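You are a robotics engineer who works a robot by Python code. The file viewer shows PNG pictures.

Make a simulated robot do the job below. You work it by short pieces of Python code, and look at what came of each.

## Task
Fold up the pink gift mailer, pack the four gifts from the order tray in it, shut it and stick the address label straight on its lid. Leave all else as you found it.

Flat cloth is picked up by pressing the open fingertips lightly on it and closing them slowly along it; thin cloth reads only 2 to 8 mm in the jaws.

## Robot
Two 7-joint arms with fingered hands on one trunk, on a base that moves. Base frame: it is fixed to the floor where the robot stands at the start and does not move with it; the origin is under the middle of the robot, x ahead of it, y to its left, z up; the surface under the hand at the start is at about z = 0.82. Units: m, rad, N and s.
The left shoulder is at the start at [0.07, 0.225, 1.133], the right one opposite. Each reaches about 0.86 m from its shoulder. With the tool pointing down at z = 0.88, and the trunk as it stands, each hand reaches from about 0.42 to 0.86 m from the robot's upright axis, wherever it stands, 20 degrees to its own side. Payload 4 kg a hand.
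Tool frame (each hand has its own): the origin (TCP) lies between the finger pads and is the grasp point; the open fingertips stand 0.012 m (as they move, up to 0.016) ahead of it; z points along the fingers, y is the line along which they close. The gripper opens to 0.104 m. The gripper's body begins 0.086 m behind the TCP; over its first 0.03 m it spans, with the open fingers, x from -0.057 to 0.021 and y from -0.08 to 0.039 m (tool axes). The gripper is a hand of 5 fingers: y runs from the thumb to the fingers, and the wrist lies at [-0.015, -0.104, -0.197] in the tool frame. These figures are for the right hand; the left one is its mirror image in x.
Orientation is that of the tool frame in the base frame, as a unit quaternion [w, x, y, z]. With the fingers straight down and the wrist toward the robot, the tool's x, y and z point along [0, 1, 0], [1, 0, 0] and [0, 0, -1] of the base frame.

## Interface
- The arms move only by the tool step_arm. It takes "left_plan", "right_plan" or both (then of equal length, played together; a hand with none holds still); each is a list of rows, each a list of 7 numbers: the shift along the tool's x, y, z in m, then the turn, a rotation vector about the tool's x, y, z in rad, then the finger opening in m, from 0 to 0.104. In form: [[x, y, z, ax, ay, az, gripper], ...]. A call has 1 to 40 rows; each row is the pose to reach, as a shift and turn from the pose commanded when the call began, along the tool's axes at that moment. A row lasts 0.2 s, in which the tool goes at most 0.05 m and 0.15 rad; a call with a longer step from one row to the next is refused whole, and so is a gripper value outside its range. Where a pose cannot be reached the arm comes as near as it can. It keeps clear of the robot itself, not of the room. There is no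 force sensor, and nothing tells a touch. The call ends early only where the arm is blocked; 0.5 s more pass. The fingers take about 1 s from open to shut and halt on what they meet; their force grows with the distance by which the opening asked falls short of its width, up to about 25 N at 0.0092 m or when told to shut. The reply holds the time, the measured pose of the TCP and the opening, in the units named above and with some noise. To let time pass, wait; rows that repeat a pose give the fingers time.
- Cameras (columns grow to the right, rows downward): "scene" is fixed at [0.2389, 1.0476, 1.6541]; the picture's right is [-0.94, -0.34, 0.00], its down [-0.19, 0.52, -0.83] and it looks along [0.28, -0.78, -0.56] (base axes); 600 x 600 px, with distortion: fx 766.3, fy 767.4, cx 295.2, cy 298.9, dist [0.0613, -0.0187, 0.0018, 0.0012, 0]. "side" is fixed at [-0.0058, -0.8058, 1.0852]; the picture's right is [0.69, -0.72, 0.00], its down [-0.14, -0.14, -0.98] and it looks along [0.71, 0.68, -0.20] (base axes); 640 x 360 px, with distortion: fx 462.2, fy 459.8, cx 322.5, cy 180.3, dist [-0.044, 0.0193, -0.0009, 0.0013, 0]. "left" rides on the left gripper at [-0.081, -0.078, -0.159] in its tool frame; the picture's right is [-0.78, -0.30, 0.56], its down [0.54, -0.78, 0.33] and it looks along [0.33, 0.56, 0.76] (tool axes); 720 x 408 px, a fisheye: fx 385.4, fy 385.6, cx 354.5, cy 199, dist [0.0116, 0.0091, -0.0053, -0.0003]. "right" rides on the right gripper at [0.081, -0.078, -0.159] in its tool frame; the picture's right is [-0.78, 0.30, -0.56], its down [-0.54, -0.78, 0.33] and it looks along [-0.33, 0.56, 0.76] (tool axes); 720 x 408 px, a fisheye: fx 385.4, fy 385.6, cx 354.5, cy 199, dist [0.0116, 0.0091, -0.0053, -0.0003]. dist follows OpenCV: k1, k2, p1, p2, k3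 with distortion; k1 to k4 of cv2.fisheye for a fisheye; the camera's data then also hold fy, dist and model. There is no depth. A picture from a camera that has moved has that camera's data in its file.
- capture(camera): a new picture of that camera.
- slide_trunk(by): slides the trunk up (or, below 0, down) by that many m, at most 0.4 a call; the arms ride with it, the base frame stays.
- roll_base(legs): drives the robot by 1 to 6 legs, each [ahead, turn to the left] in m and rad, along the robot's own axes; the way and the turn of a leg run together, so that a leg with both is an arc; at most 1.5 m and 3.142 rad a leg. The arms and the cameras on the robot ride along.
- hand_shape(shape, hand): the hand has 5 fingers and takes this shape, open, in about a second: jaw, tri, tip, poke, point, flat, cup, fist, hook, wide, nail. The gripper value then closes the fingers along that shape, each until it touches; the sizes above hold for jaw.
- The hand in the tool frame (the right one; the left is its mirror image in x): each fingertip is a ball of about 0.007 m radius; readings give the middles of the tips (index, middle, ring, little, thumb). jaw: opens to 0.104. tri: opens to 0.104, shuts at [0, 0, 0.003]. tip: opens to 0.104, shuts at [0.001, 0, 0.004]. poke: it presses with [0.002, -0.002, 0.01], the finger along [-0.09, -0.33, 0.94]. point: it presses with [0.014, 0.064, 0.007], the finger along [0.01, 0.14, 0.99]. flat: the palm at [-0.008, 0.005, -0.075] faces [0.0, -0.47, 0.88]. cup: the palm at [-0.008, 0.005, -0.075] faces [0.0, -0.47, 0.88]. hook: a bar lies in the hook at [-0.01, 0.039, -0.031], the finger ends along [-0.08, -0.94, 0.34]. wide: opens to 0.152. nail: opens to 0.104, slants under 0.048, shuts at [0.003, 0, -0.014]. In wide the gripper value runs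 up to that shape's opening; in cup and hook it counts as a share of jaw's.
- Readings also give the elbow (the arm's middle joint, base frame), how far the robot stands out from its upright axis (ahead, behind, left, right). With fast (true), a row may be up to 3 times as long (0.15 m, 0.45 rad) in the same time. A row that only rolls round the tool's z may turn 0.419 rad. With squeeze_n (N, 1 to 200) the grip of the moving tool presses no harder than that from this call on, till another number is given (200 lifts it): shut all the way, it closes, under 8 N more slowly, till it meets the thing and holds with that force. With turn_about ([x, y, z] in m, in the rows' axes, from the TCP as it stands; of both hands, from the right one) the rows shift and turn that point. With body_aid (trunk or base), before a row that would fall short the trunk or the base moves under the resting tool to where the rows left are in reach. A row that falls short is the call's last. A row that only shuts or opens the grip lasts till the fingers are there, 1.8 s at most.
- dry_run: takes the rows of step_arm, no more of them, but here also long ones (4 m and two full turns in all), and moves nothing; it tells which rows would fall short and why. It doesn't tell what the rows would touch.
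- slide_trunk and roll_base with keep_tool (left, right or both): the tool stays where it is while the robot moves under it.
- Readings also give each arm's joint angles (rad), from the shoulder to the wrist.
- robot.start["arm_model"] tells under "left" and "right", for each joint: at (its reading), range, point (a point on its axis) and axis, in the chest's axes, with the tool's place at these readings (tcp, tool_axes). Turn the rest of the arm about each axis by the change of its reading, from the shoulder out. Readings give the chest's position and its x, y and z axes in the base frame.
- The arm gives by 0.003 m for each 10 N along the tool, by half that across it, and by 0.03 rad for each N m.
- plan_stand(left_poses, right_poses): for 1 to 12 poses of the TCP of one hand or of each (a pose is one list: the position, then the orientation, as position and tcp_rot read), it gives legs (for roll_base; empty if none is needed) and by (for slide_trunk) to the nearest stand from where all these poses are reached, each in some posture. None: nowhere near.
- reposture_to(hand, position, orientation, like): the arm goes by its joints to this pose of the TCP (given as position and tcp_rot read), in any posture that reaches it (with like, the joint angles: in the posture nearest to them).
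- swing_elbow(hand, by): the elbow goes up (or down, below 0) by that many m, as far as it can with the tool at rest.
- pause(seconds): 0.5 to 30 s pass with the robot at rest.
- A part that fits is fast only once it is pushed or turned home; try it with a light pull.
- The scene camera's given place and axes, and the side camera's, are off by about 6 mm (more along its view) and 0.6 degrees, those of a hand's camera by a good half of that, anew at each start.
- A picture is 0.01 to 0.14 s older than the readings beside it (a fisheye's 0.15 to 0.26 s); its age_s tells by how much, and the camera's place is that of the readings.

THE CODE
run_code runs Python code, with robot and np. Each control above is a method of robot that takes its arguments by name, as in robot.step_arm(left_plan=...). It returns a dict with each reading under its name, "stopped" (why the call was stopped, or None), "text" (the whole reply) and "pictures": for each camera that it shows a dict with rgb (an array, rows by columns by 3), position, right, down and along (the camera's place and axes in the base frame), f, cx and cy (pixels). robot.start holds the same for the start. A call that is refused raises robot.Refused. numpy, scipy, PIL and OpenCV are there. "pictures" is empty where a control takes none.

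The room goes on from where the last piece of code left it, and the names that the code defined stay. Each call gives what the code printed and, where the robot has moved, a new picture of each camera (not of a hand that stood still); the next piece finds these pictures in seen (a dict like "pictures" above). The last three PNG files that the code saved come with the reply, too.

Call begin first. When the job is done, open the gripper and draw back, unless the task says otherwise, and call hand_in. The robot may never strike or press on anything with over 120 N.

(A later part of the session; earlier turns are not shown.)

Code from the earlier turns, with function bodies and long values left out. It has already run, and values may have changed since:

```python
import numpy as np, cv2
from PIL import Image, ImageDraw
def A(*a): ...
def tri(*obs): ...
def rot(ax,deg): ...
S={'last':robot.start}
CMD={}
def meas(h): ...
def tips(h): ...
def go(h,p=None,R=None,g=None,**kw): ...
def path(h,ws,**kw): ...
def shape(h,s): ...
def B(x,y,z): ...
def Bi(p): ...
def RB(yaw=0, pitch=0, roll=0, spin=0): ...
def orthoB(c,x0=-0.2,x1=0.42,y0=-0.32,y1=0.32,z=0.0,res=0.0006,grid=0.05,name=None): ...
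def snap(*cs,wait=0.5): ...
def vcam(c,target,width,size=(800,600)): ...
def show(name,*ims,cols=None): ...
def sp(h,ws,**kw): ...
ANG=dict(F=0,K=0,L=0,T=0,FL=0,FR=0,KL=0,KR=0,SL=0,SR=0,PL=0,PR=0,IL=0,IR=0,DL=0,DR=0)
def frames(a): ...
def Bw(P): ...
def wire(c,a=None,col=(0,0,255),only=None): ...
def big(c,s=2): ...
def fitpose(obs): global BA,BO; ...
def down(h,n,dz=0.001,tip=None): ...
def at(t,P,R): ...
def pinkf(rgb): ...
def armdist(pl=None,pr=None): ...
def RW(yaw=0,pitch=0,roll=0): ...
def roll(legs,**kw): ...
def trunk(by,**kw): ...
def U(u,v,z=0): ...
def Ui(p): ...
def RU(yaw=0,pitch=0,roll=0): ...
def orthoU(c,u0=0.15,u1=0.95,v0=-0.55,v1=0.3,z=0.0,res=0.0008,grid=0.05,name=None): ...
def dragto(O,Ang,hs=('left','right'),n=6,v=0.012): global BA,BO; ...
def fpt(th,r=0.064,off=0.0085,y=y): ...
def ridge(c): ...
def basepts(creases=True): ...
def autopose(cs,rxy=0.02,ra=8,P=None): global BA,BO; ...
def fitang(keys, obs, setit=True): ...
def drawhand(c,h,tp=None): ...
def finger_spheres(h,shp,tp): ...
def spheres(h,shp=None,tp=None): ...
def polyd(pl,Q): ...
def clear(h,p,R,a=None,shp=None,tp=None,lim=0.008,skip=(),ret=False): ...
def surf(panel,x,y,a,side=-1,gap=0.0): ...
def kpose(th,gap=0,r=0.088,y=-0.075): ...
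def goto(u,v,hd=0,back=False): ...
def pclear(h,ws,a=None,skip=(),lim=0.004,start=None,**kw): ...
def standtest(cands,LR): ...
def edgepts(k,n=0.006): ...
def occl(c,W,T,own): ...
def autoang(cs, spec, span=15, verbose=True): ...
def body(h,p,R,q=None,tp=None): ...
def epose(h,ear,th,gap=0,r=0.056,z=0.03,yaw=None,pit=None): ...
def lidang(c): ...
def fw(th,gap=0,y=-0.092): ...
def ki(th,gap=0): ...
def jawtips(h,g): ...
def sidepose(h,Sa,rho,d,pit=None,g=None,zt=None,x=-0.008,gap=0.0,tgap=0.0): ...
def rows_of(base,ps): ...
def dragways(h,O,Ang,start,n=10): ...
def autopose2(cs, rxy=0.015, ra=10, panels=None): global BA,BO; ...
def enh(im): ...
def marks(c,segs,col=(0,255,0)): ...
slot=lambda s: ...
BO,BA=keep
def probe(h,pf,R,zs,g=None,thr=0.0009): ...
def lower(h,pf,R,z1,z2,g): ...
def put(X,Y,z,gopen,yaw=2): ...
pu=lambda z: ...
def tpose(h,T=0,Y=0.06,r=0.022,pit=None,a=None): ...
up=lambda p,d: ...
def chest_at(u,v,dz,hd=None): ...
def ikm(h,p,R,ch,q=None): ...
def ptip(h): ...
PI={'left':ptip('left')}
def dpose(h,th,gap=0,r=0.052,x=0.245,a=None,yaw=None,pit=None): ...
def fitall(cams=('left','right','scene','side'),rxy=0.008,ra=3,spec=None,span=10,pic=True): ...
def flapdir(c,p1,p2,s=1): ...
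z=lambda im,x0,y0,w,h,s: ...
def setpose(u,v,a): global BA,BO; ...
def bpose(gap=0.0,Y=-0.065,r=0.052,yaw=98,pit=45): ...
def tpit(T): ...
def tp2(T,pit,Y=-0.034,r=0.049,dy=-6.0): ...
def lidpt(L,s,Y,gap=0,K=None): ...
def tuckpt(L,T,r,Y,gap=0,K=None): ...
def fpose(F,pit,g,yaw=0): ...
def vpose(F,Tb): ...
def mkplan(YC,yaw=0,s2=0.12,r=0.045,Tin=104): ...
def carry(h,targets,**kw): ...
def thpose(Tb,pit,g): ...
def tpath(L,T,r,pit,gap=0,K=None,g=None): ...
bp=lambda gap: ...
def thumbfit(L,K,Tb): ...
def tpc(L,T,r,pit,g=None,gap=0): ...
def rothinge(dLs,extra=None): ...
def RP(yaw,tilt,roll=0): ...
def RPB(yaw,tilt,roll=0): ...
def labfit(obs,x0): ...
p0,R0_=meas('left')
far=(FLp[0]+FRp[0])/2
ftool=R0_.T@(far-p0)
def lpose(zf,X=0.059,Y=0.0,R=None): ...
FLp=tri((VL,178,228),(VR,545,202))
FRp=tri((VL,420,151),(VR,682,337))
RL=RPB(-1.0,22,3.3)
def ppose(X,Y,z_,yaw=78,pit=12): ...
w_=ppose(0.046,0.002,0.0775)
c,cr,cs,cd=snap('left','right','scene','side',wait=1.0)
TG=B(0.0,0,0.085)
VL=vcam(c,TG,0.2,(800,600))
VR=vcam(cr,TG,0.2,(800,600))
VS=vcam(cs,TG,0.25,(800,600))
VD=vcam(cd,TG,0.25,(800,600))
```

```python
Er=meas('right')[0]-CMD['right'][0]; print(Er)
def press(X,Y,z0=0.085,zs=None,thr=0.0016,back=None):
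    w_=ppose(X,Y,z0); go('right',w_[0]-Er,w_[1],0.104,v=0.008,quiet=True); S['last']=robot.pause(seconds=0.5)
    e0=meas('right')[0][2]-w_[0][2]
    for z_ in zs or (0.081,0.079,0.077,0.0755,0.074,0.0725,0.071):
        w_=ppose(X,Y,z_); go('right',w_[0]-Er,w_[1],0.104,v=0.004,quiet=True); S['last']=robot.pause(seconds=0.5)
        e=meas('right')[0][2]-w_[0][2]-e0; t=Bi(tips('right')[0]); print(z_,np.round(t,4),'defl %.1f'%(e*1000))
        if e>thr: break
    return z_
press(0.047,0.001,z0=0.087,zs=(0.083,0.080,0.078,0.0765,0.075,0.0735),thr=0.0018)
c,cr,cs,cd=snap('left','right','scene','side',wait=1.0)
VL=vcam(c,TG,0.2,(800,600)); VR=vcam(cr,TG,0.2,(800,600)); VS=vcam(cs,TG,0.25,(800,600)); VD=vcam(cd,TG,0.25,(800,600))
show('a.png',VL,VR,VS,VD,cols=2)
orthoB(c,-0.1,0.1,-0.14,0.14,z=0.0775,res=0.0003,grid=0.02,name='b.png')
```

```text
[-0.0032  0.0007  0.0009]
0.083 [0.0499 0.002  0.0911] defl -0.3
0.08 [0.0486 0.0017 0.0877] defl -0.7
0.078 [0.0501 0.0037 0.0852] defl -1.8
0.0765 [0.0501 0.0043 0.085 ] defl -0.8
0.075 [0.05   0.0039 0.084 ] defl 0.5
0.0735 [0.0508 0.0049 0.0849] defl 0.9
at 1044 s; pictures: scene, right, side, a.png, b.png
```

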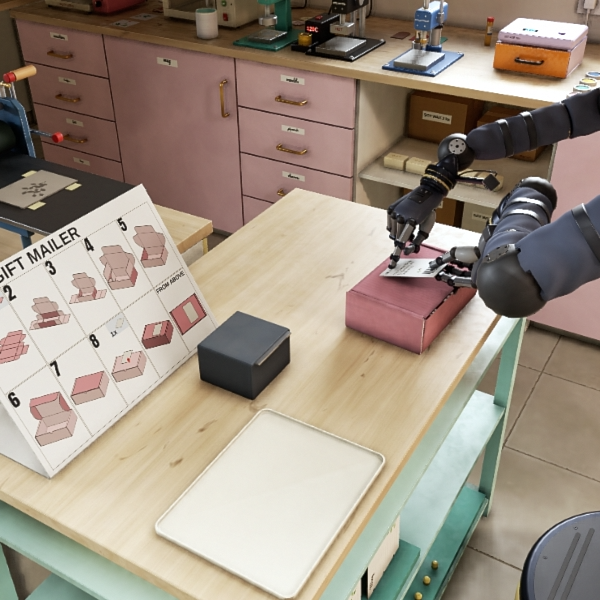

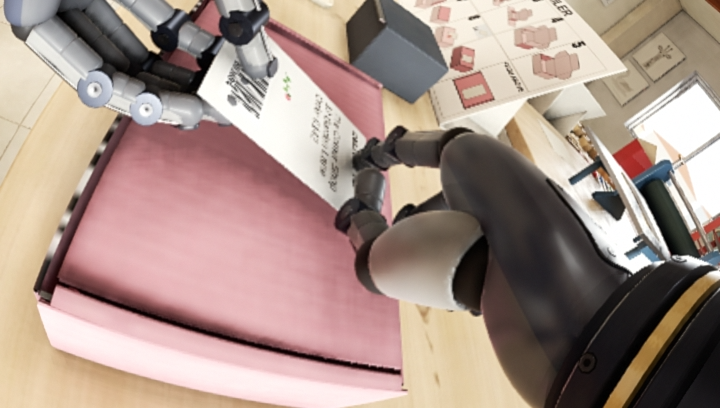

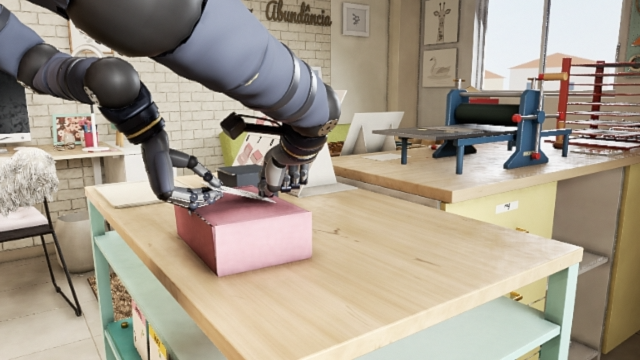

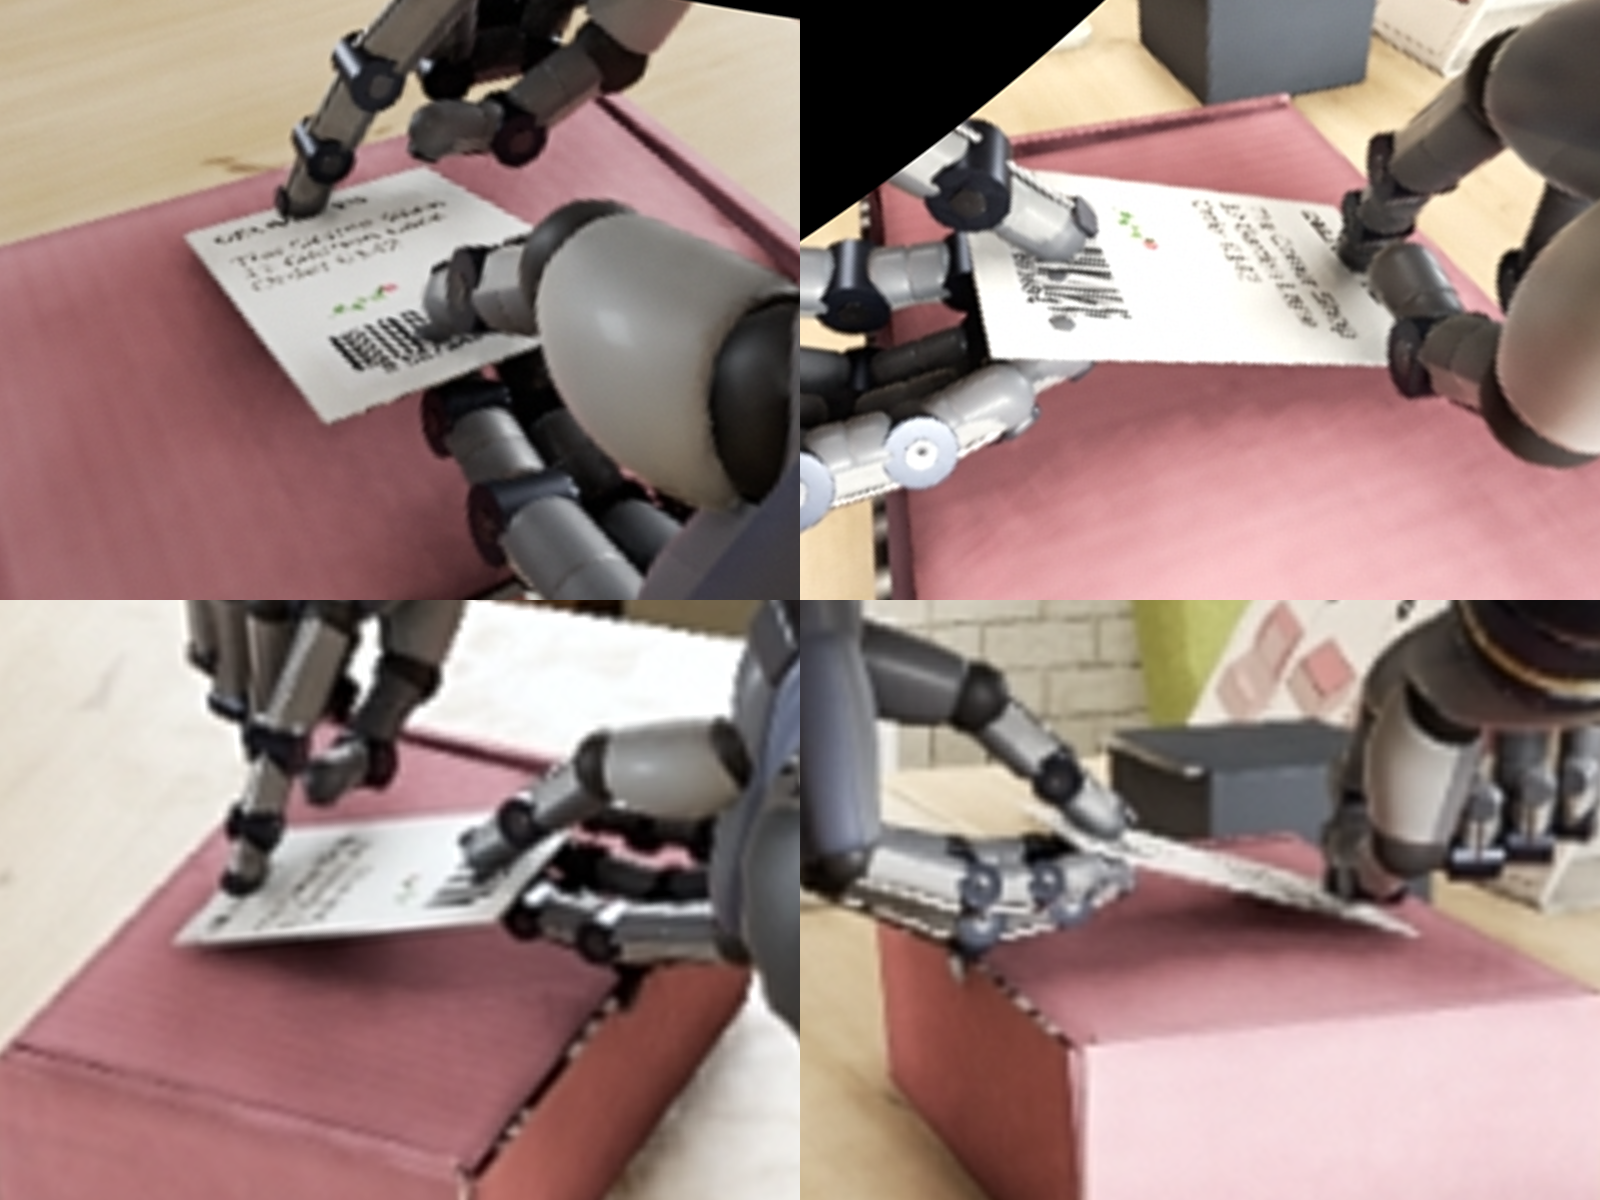

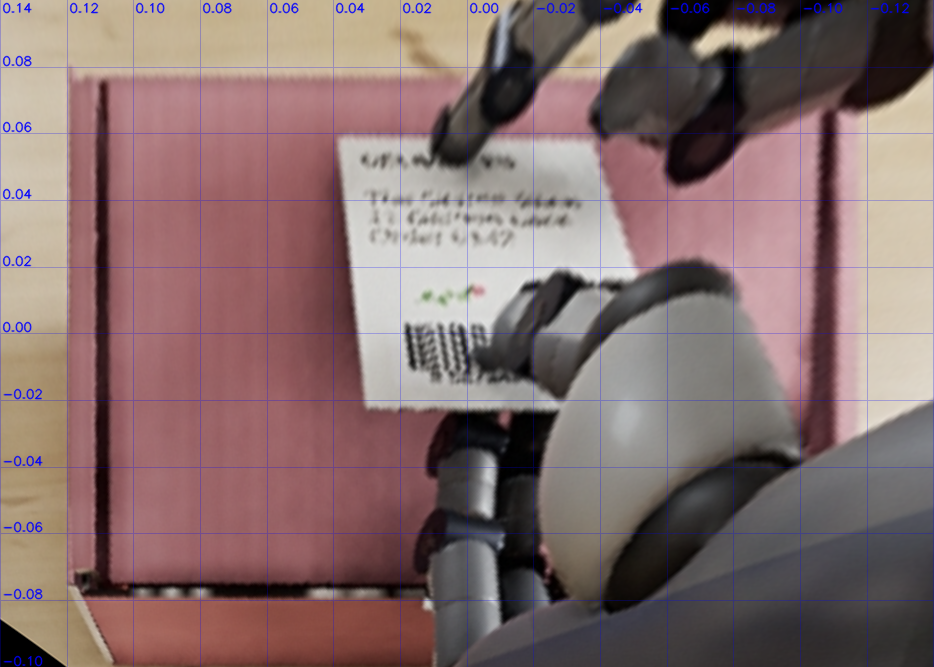

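```python
p,R=CMD['left'][:2]; Rz=rot('z',BA)
go('left',p+A(0,0,0.001),R,0.007,squeeze_n=10); S['last']=robot.pause(seconds=0.5)
c,cd=snap('left','side'); i1=vcam(c,TG,0.2,(800,600)); i2=vcam(cd,TG,0.25,(800,600))
path('left',[(p+Rz@A(-0.012,0,0.0015),R,0.007),(p+Rz@A(-0.035,0,0.003),R,0.007),(p+Rz@A(-0.05,0,0.008),R,0.007)],v=0.003)
c,cr,cs,cd=snap('left','right','scene','side',wait=1.0)
show('a.png',i1,i2,vcam(c,TG,0.2,(800,600)),vcam(cd,TG,0.25,(800,600)),cols=2)
orthoB(cr,-0.1,0.1,-0.14,0.14,z=0.0765,res=0.0003,grid=0.02,name='b.png')
```

```text
left at [ 0.4022 -0.1661  0.9292] err [-0.2612  0.6246  1.1873] mm 0.3 deg gap 0.0041 q [ 0.85  0.44 -1.48  1.84  0.34 -1.44 -1.79]
left at [ 0.3537 -0.1514  0.9351] err [-0.4962  2.2676  0.0873] mm 0.5 deg gap 0.0067 q [ 0.8   0.48 -1.52  2.    0.28 -1.54 -1.71]
at 1052 s; pictures: scene, left, side, a.png, b.png
```

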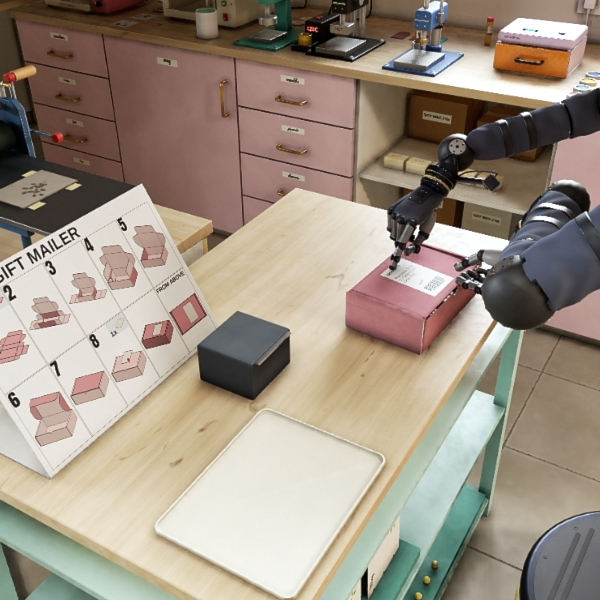

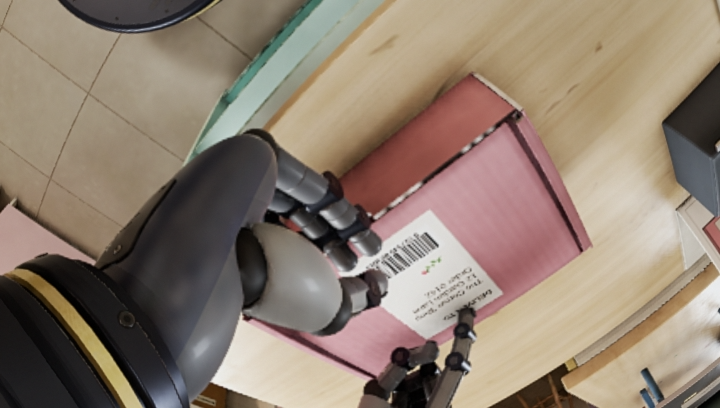

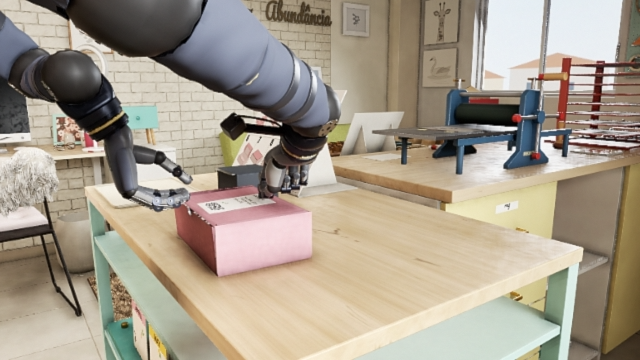

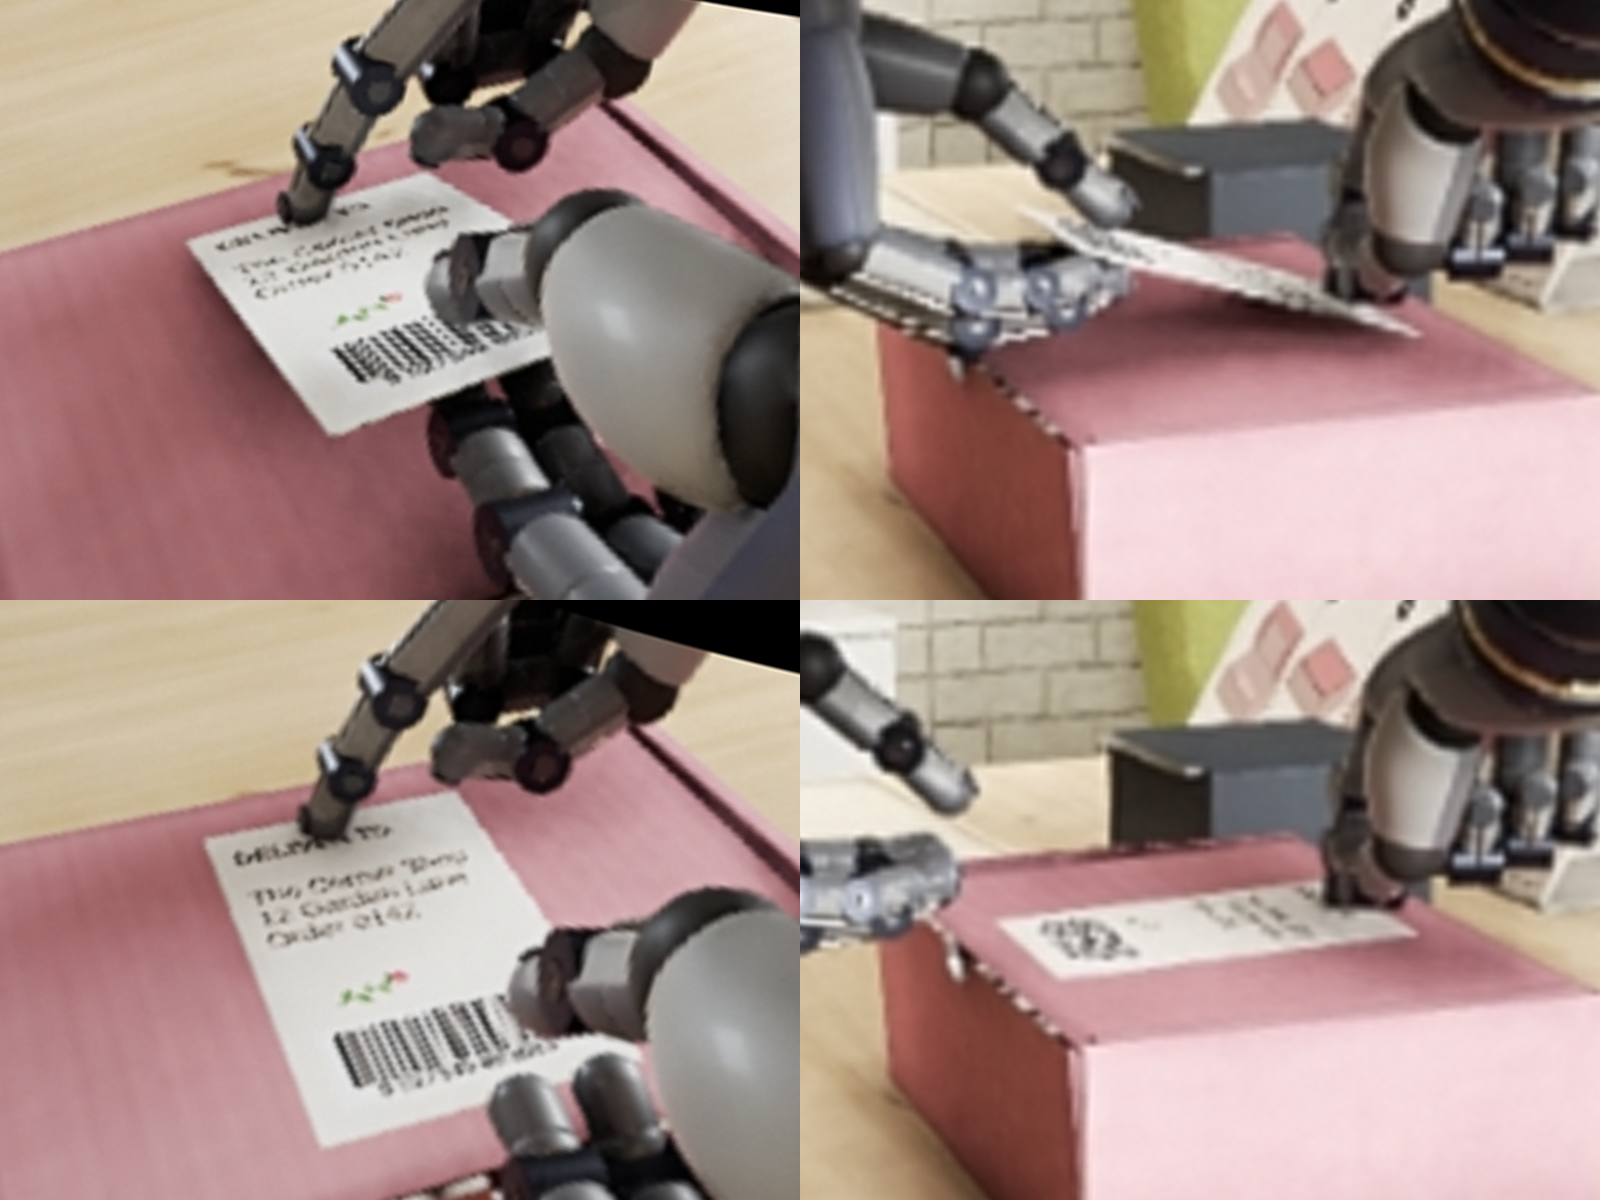

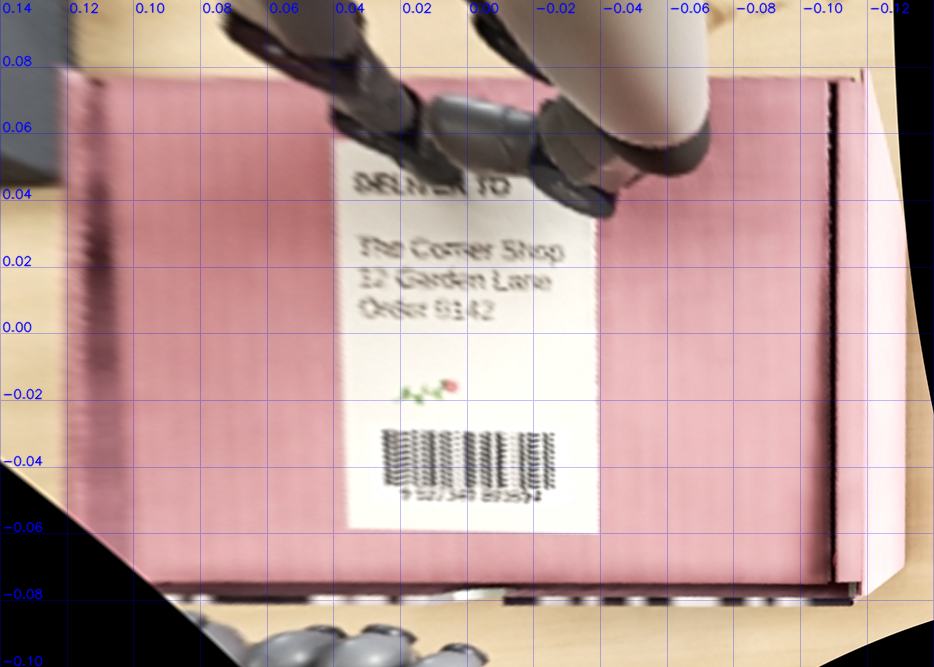

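```python
p,R=CMD['left'][:2]
sp('left',[(p+Rz@A(-0.01,0.02,0.05),R,0.03),(B(-0.04,0.2,0.19),RPB(0,20),0.05)],squeeze_n=200)
Er=A(-0.0005,0.001,0.0005)
lz=lambda X:0.0775+(X-0.05)*0.0426
def tap(X,Y,depth=0.0035):
    ws=[ppose(X,Y,lz(X)+0.010),ppose(X,Y,lz(X)+0.002)]
    path('right',[(w[0]-Er,w[1],w[2]) for w in ws],v=0.012,quiet=True)
    w=ppose(X,Y,lz(X)-depth); go('right',w[0]-Er,w[1],w[2],v=0.003,quiet=True); S['last']=robot.pause(seconds=1.0)
    t=Bi(tips('right')[0]); print((X,Y),np.round(t,4),'defl mm %.1f'%((t[2]-0.007-(lz(X)-depth))*1000))
    w=ppose(X,Y,lz(X)+0.010); go('right',w[0]-Er,w[1],w[2],v=0.006,quiet=True)
w=ppose(0.049,0.003,0.088); go('right',w[0]-Er,w[1],w[2],v=0.004)
for X in (0.025,0.0,-0.025,-0.047): tap(X,0.0)
c,cr,cs,cd=snap('left','right','scene','side')
orthoB(cr,-0.1,0.1,-0.14,0.14,z=0.0755,res=0.0003,grid=0.02,name='b.png')
```

```text
left at [0.4503 0.0293 1.0129] err [-0.8588  1.8794  1.9   ] mm 0.1 deg gap 0.0483 q [ 0.9   1.1  -1.33  2.15  0.59 -1.16 -1.97]
right at [ 0.4698 -0.2466  0.904 ] err [-0.9844  0.1331  0.2668] mm 0.5 deg gap 0.0001 q [ 1.03  0.34 -1.39  1.01  1.9  -0.71 -1.08]
(0.025, 0.0) [0.025  0.0006 0.082 ] defl mm 2.1
(0.0, 0.0) [0.0008 0.0016 0.0818] defl mm 3.0
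(-0.025, 0.0) [-0.0247  0.0014  0.0799] defl mm 2.1
(-0.047, 0.0) [-0.0467  0.0017  0.078 ] defl mm 1.2
at 1072 s; pictures: scene, right, left, side, b.png
```

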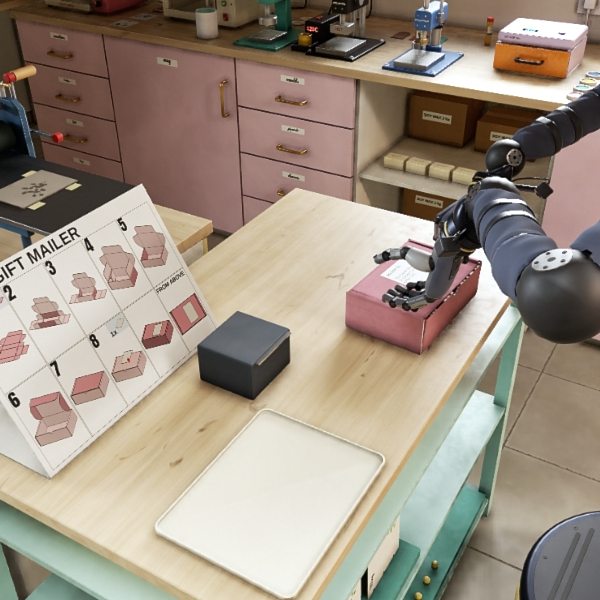

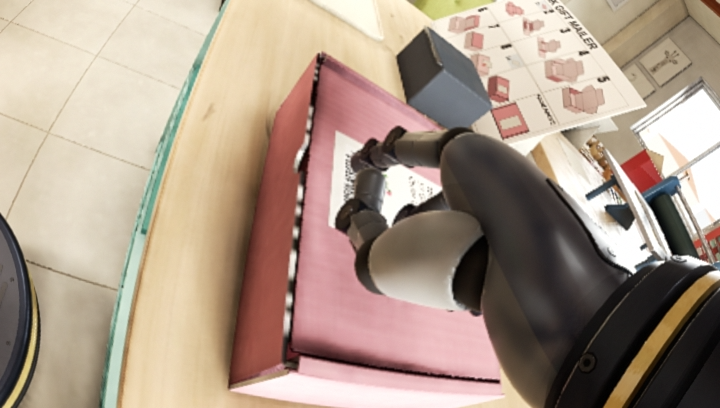

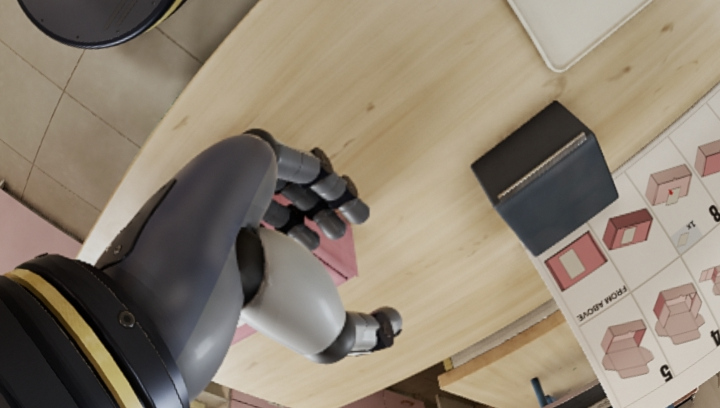

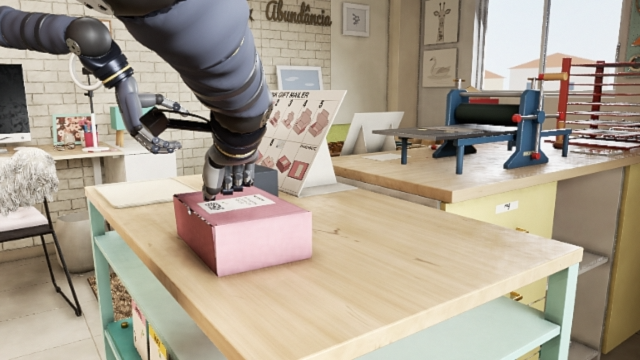

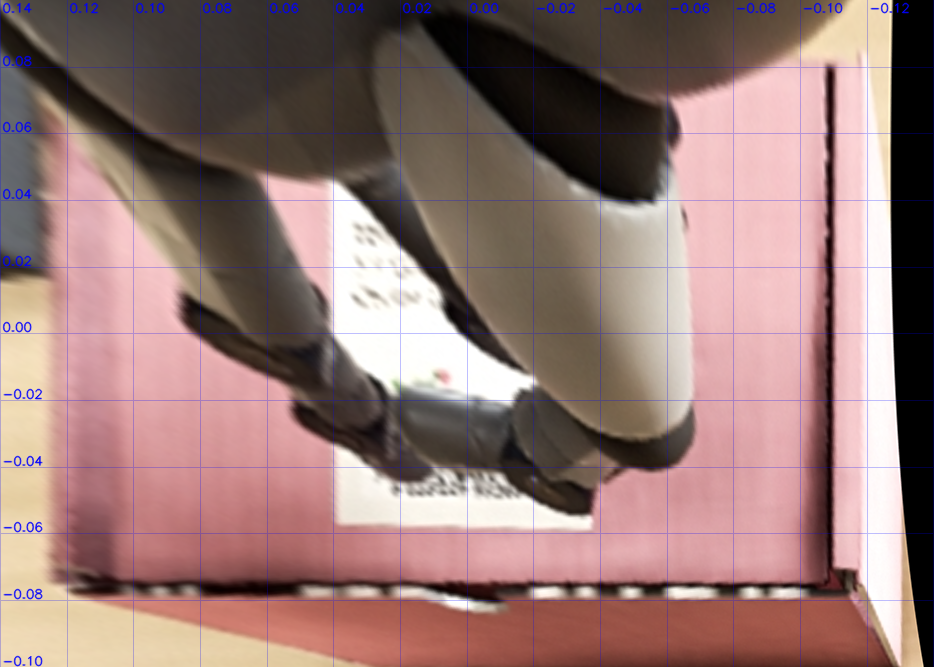

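```python
for X,Y in [(-0.047,0.027),(-0.016,0.027),(0.016,0.027),(0.047,0.027),(0.040,0.0),(0.047,-0.027),(0.016,-0.027),(-0.016,-0.027),(-0.047,-0.027),(-0.040,0.0),(-0.013,0.0),(0.013,0.0)]:
    tap(X,Y,depth=0.0045)
sp('right',[ppose(0.013,-0.03,0.13),(B(0.06,-0.14,0.19),RB(55,15),0.104)],v=0.02)
c,cr,cs,cd=snap('left','right','scene','side')
orthoB(cr,-0.1,0.1,-0.14,0.14,z=0.0755,res=0.0003,grid=0.02,name='b.png')
show('a.png',vcam(cs,B(0,0,0.05),0.33,(800,600)),vcam(cd,B(0,0,0.05),0.33,(800,600)))
```

```text
(-0.047, 0.027) [-0.047   0.0262  0.0776] defl mm 1.7
(-0.016, 0.027) [-0.016   0.0281  0.0793] defl mm 2.1
(0.016, 0.027) [0.0166 0.0277 0.0787] defl mm 0.1
(0.047, 0.027) [0.0474 0.0278 0.0813] defl mm 1.4
(0.04, 0.0) [0.0384 0.001  0.0825] defl mm 2.9
(0.047, -0.027) [ 0.0469 -0.0264  0.0817] defl mm 1.9
(0.016, -0.027) [ 0.0162 -0.0273  0.0811] defl mm 2.6
(-0.016, -0.027) [-0.016  -0.0264  0.0808] defl mm 3.6
(-0.047, -0.027) [-0.0475 -0.0242  0.0771] defl mm 1.2
(-0.04, 0.0) [-0.0378  0.0015  0.0784] defl mm 2.2
(-0.013, 0.0) [-0.012   0.0003  0.0801] defl mm 2.8
(0.013, 0.0) [0.0133 0.0011 0.0795] defl mm 1.1
right at [ 0.4584 -0.3271  1.0104] err [-0.5015 -0.2043 -0.6   ] mm 0.1 deg gap 0.096 q [ 1.23  0.71 -1.54  1.54  1.45 -0.48 -0.17]
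at 1125 s; pictures: scene, right, side, b.png, a.png
```

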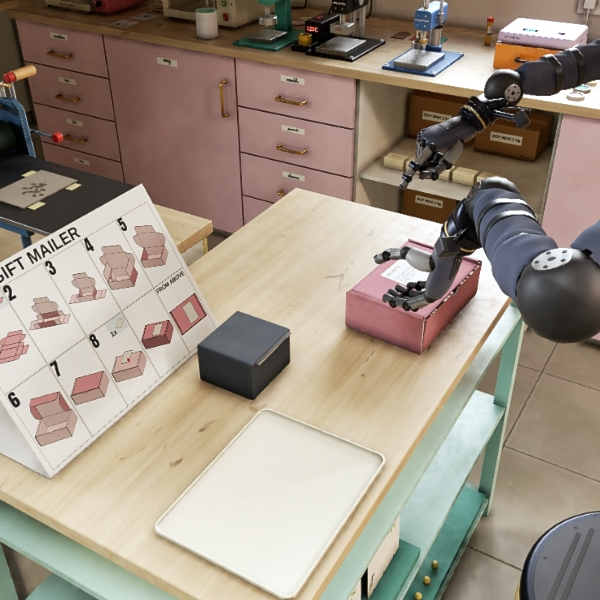

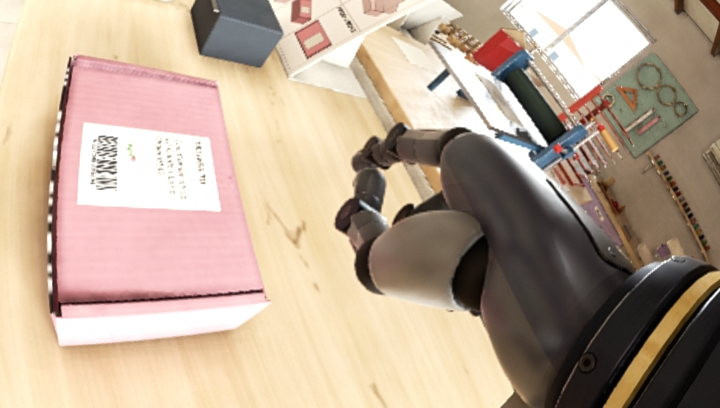

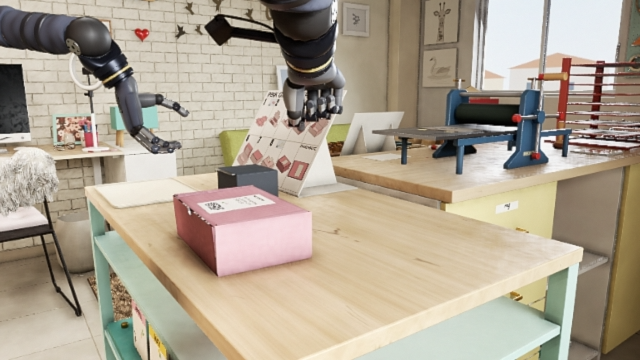

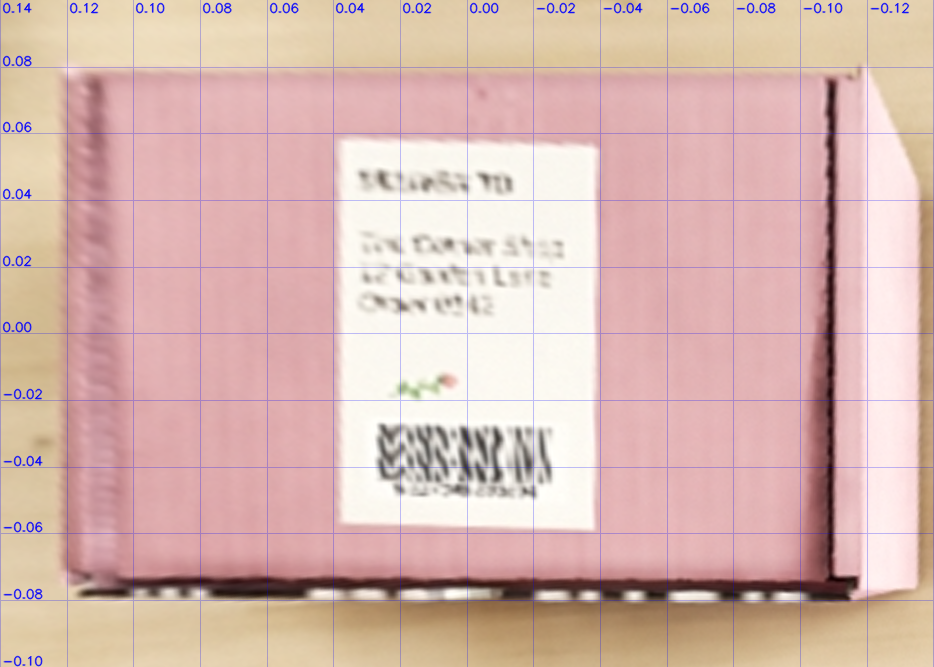

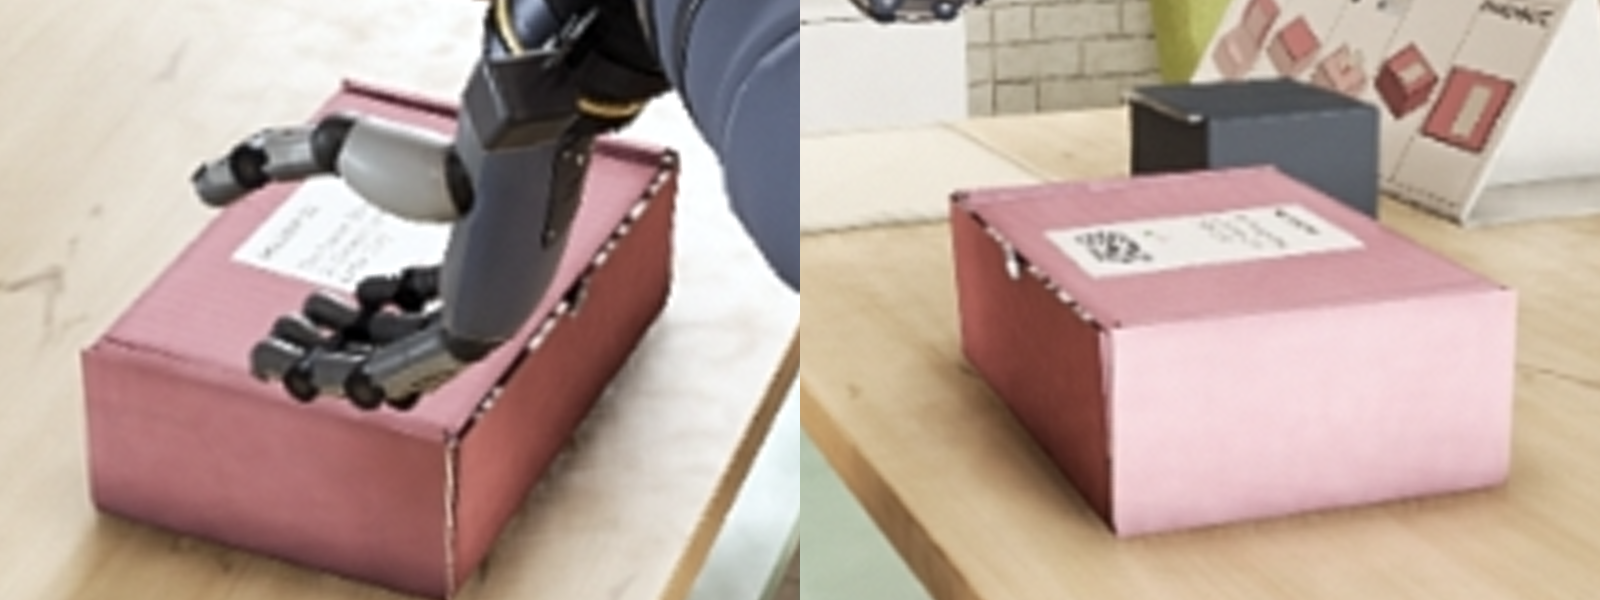

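```python
def labmeas(c_):
    im=orthoB(c_,-0.1,0.1,-0.14,0.14,z=0.0748,res=0.0003,grid=10)
    im=im if isinstance(im,np.ndarray) else np.array(im)
    return im
before=labmeas(cr); view=CMD['right']
sp('right',[ppose(0.0,-0.02,0.12),ppose(0.0,-0.008,0.085)],v=0.02)
ws=[ppose(0.0,-0.008,0.0715),ppose(0.0,0.008,0.0715),ppose(0.0,0.008,0.088)]
go('right',ws[0][0]-Er,ws[0][1],0.104,v=0.003,quiet=True); S['last']=robot.pause(seconds=0.5); print(Bi(tips('right')[0]))
go('right',ws[1][0]-Er,ws[1][1],0.104,v=0.002,quiet=True); S['last']=robot.pause(seconds=0.5); print(Bi(tips('right')[0]))
go('right',ws[2][0]-Er,ws[2][1],0.104,v=0.006,quiet=True)
sp('right',[ppose(0.013,-0.03,0.13),view],v=0.02)
c,cr,cs,cd=snap('left','right','scene','side')
orthoB(cr,-0.1,0.1,-0.14,0.14,z=0.0755,res=0.0003,grid=0.02,name='b.png')
```

```text
right at [ 0.4199 -0.2428  0.9026] err [-0.2121  0.7556  1.3668] mm 0.4 deg gap 0.096 q [ 1.01  0.48 -1.47  1.29  1.81 -0.6  -0.92]
[-0.0002 -0.0074  0.0811]
[-0.0005  0.0079  0.0812]
right at [ 0.457  -0.3254  1.0129] err [-1.9015  1.4957  1.9   ] mm 0.3 deg gap 0.096 q [ 1.25  0.71 -1.56  1.54  1.47 -0.46 -0.17]
at 1135 s; pictures: scene, side, b.png
```

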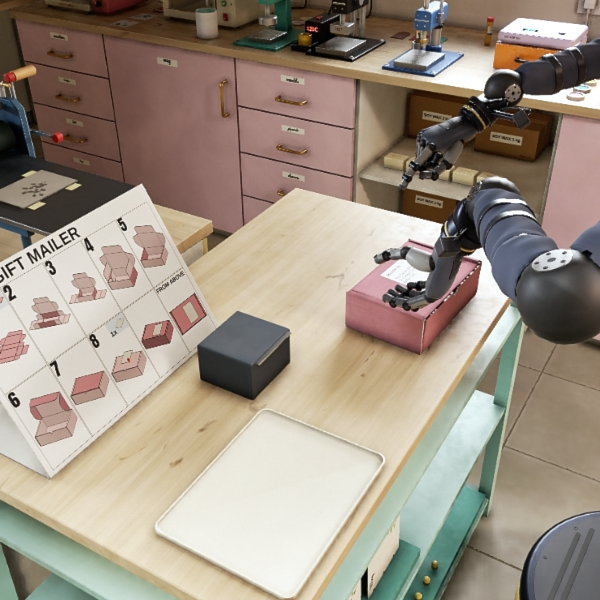

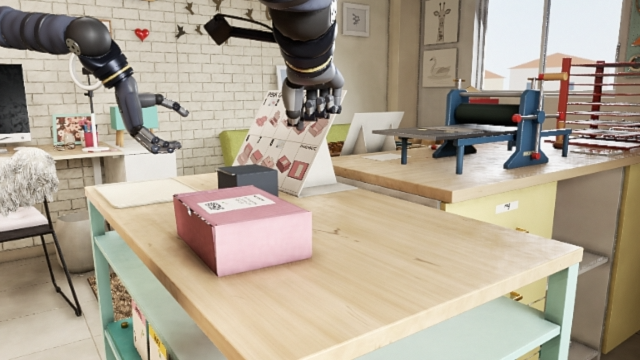

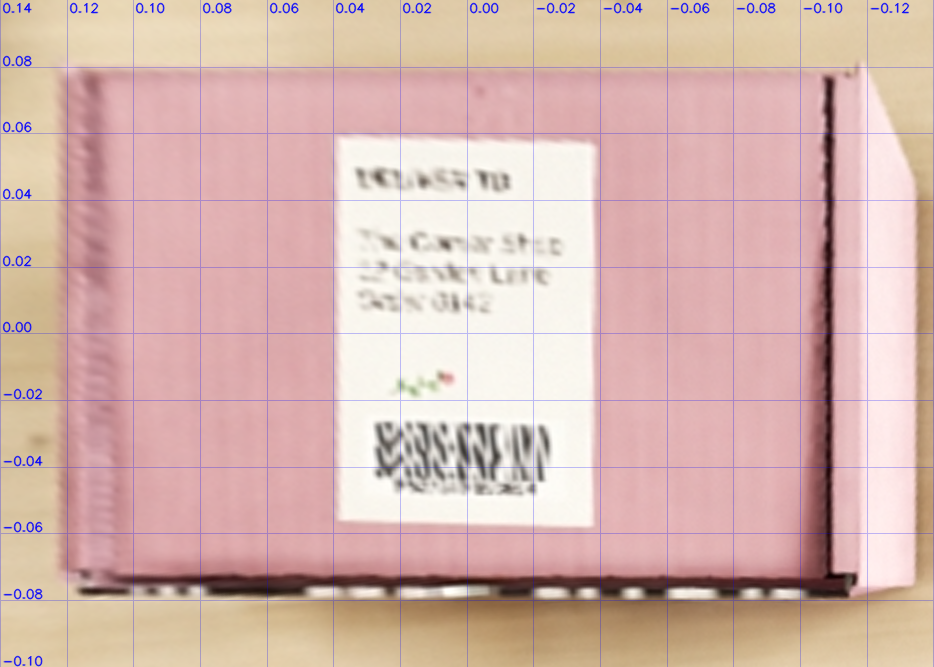

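```python
sp('right',[(B(0.03,-0.24,0.24),RB(35,18),0.104)])
shape('right','jaw')
sp('left',[(CMD['left'][0]+A(0,0.03,0.05),CMD['left'][1],0.104)])
roll([[-0.22,0]])
S['last']=robot.pause(seconds=25)
c,cr,cs,cd=snap('left','right','scene','side')
s0=robot.start['pictures']['scene']['rgb']
show('a.png',s0,cs['rgb'])
df=np.abs(cv2.GaussianBlur(s0,(0,0),1).astype(int)-cv2.GaussianBlur(cs['rgb'],(0,0),1).astype(int)).max(2)
Image.fromarray(np.clip(df*4,0,255).astype(np.uint8)).save('b.png')
show('c.png',vcam(cs,B(0,0,0.05),0.33,(800,600)),vcam(cd,B(0,0,0.05),0.33,(800,600)))
print(Ui(meas('left')[0]),Ui(meas('right')[0]),S['last']['left_finger_gap'],S['last']['right_finger_gap'])
```

```text
right at [ 0.4018 -0.4156  1.0623] err [-2.0286 -0.0084  1.3   ] mm 0.1 deg gap 0.096 q [ 1.18  1.05 -1.44  1.92  0.86 -0.55  0.56]
left at [0.4512 0.0577 1.0602] err [ 0.0412  0.2794 -0.8   ] mm 0.1 deg gap 0.0989 q [ 0.97  1.23 -1.27  2.23  0.74 -1.17 -2.05]
None [-0.3333, -0.0536, -0.234] {}
[0.2122 0.1505 0.2385] [ 0.2512 -0.3229  0.2411] 0.0975 0.1041
at 1167 s; pictures: scene, right, left, side, a.png, b.png, c.png
```

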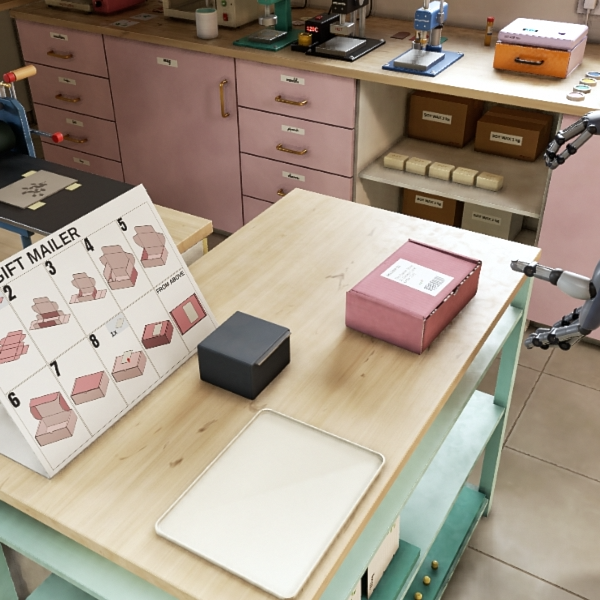

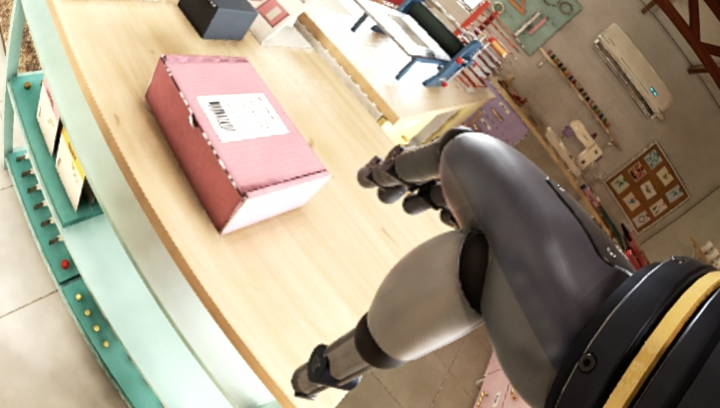

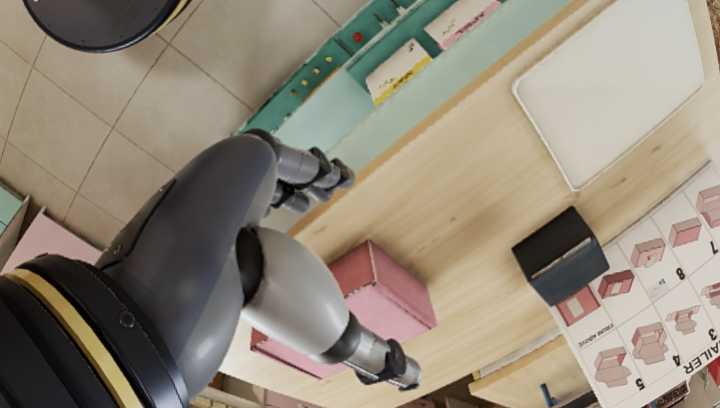

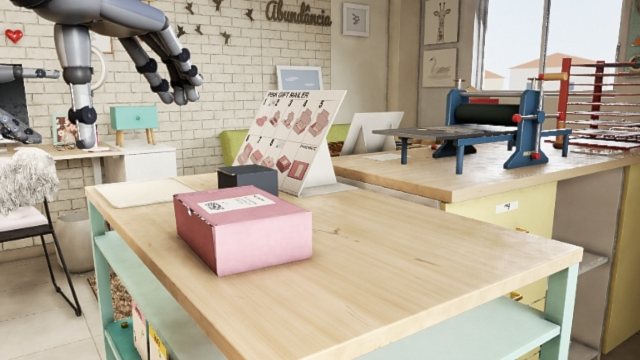

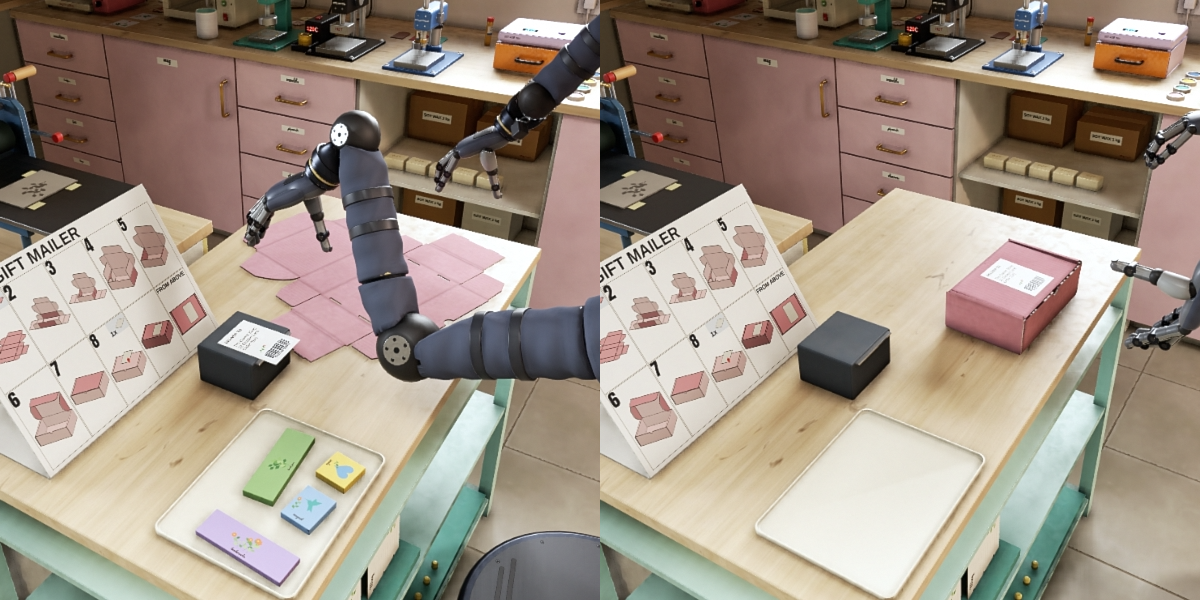

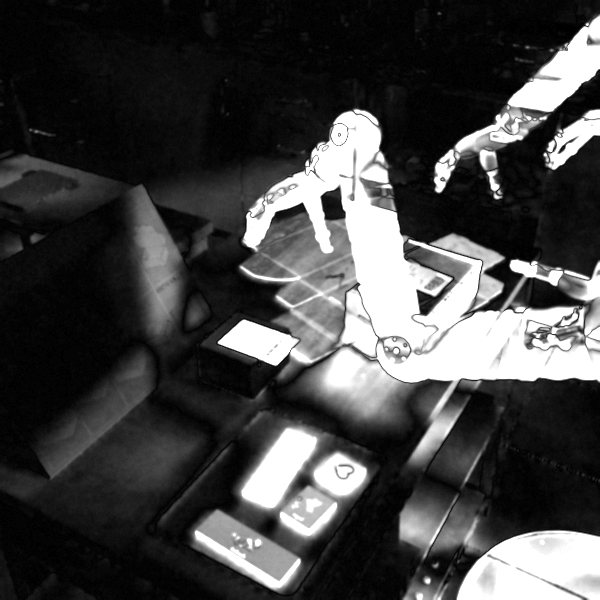

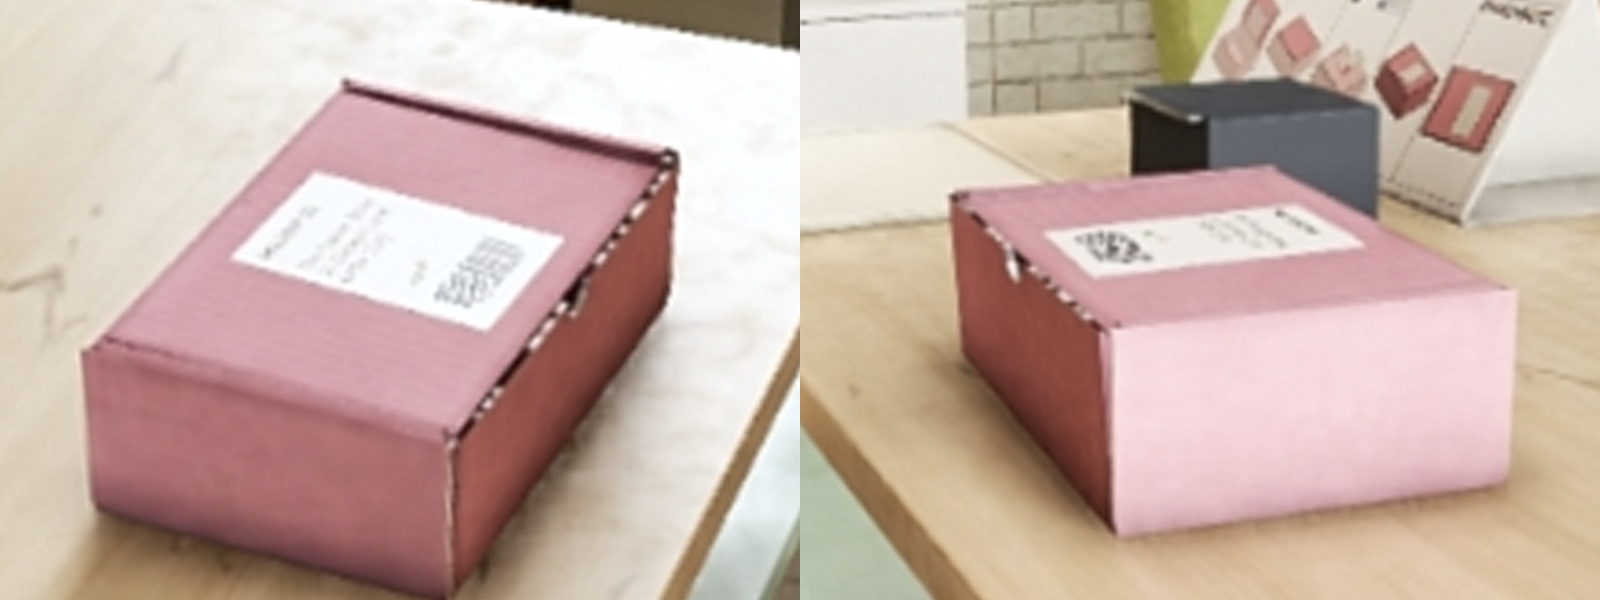

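Request:
hand_in()

```text
Handed in.
```

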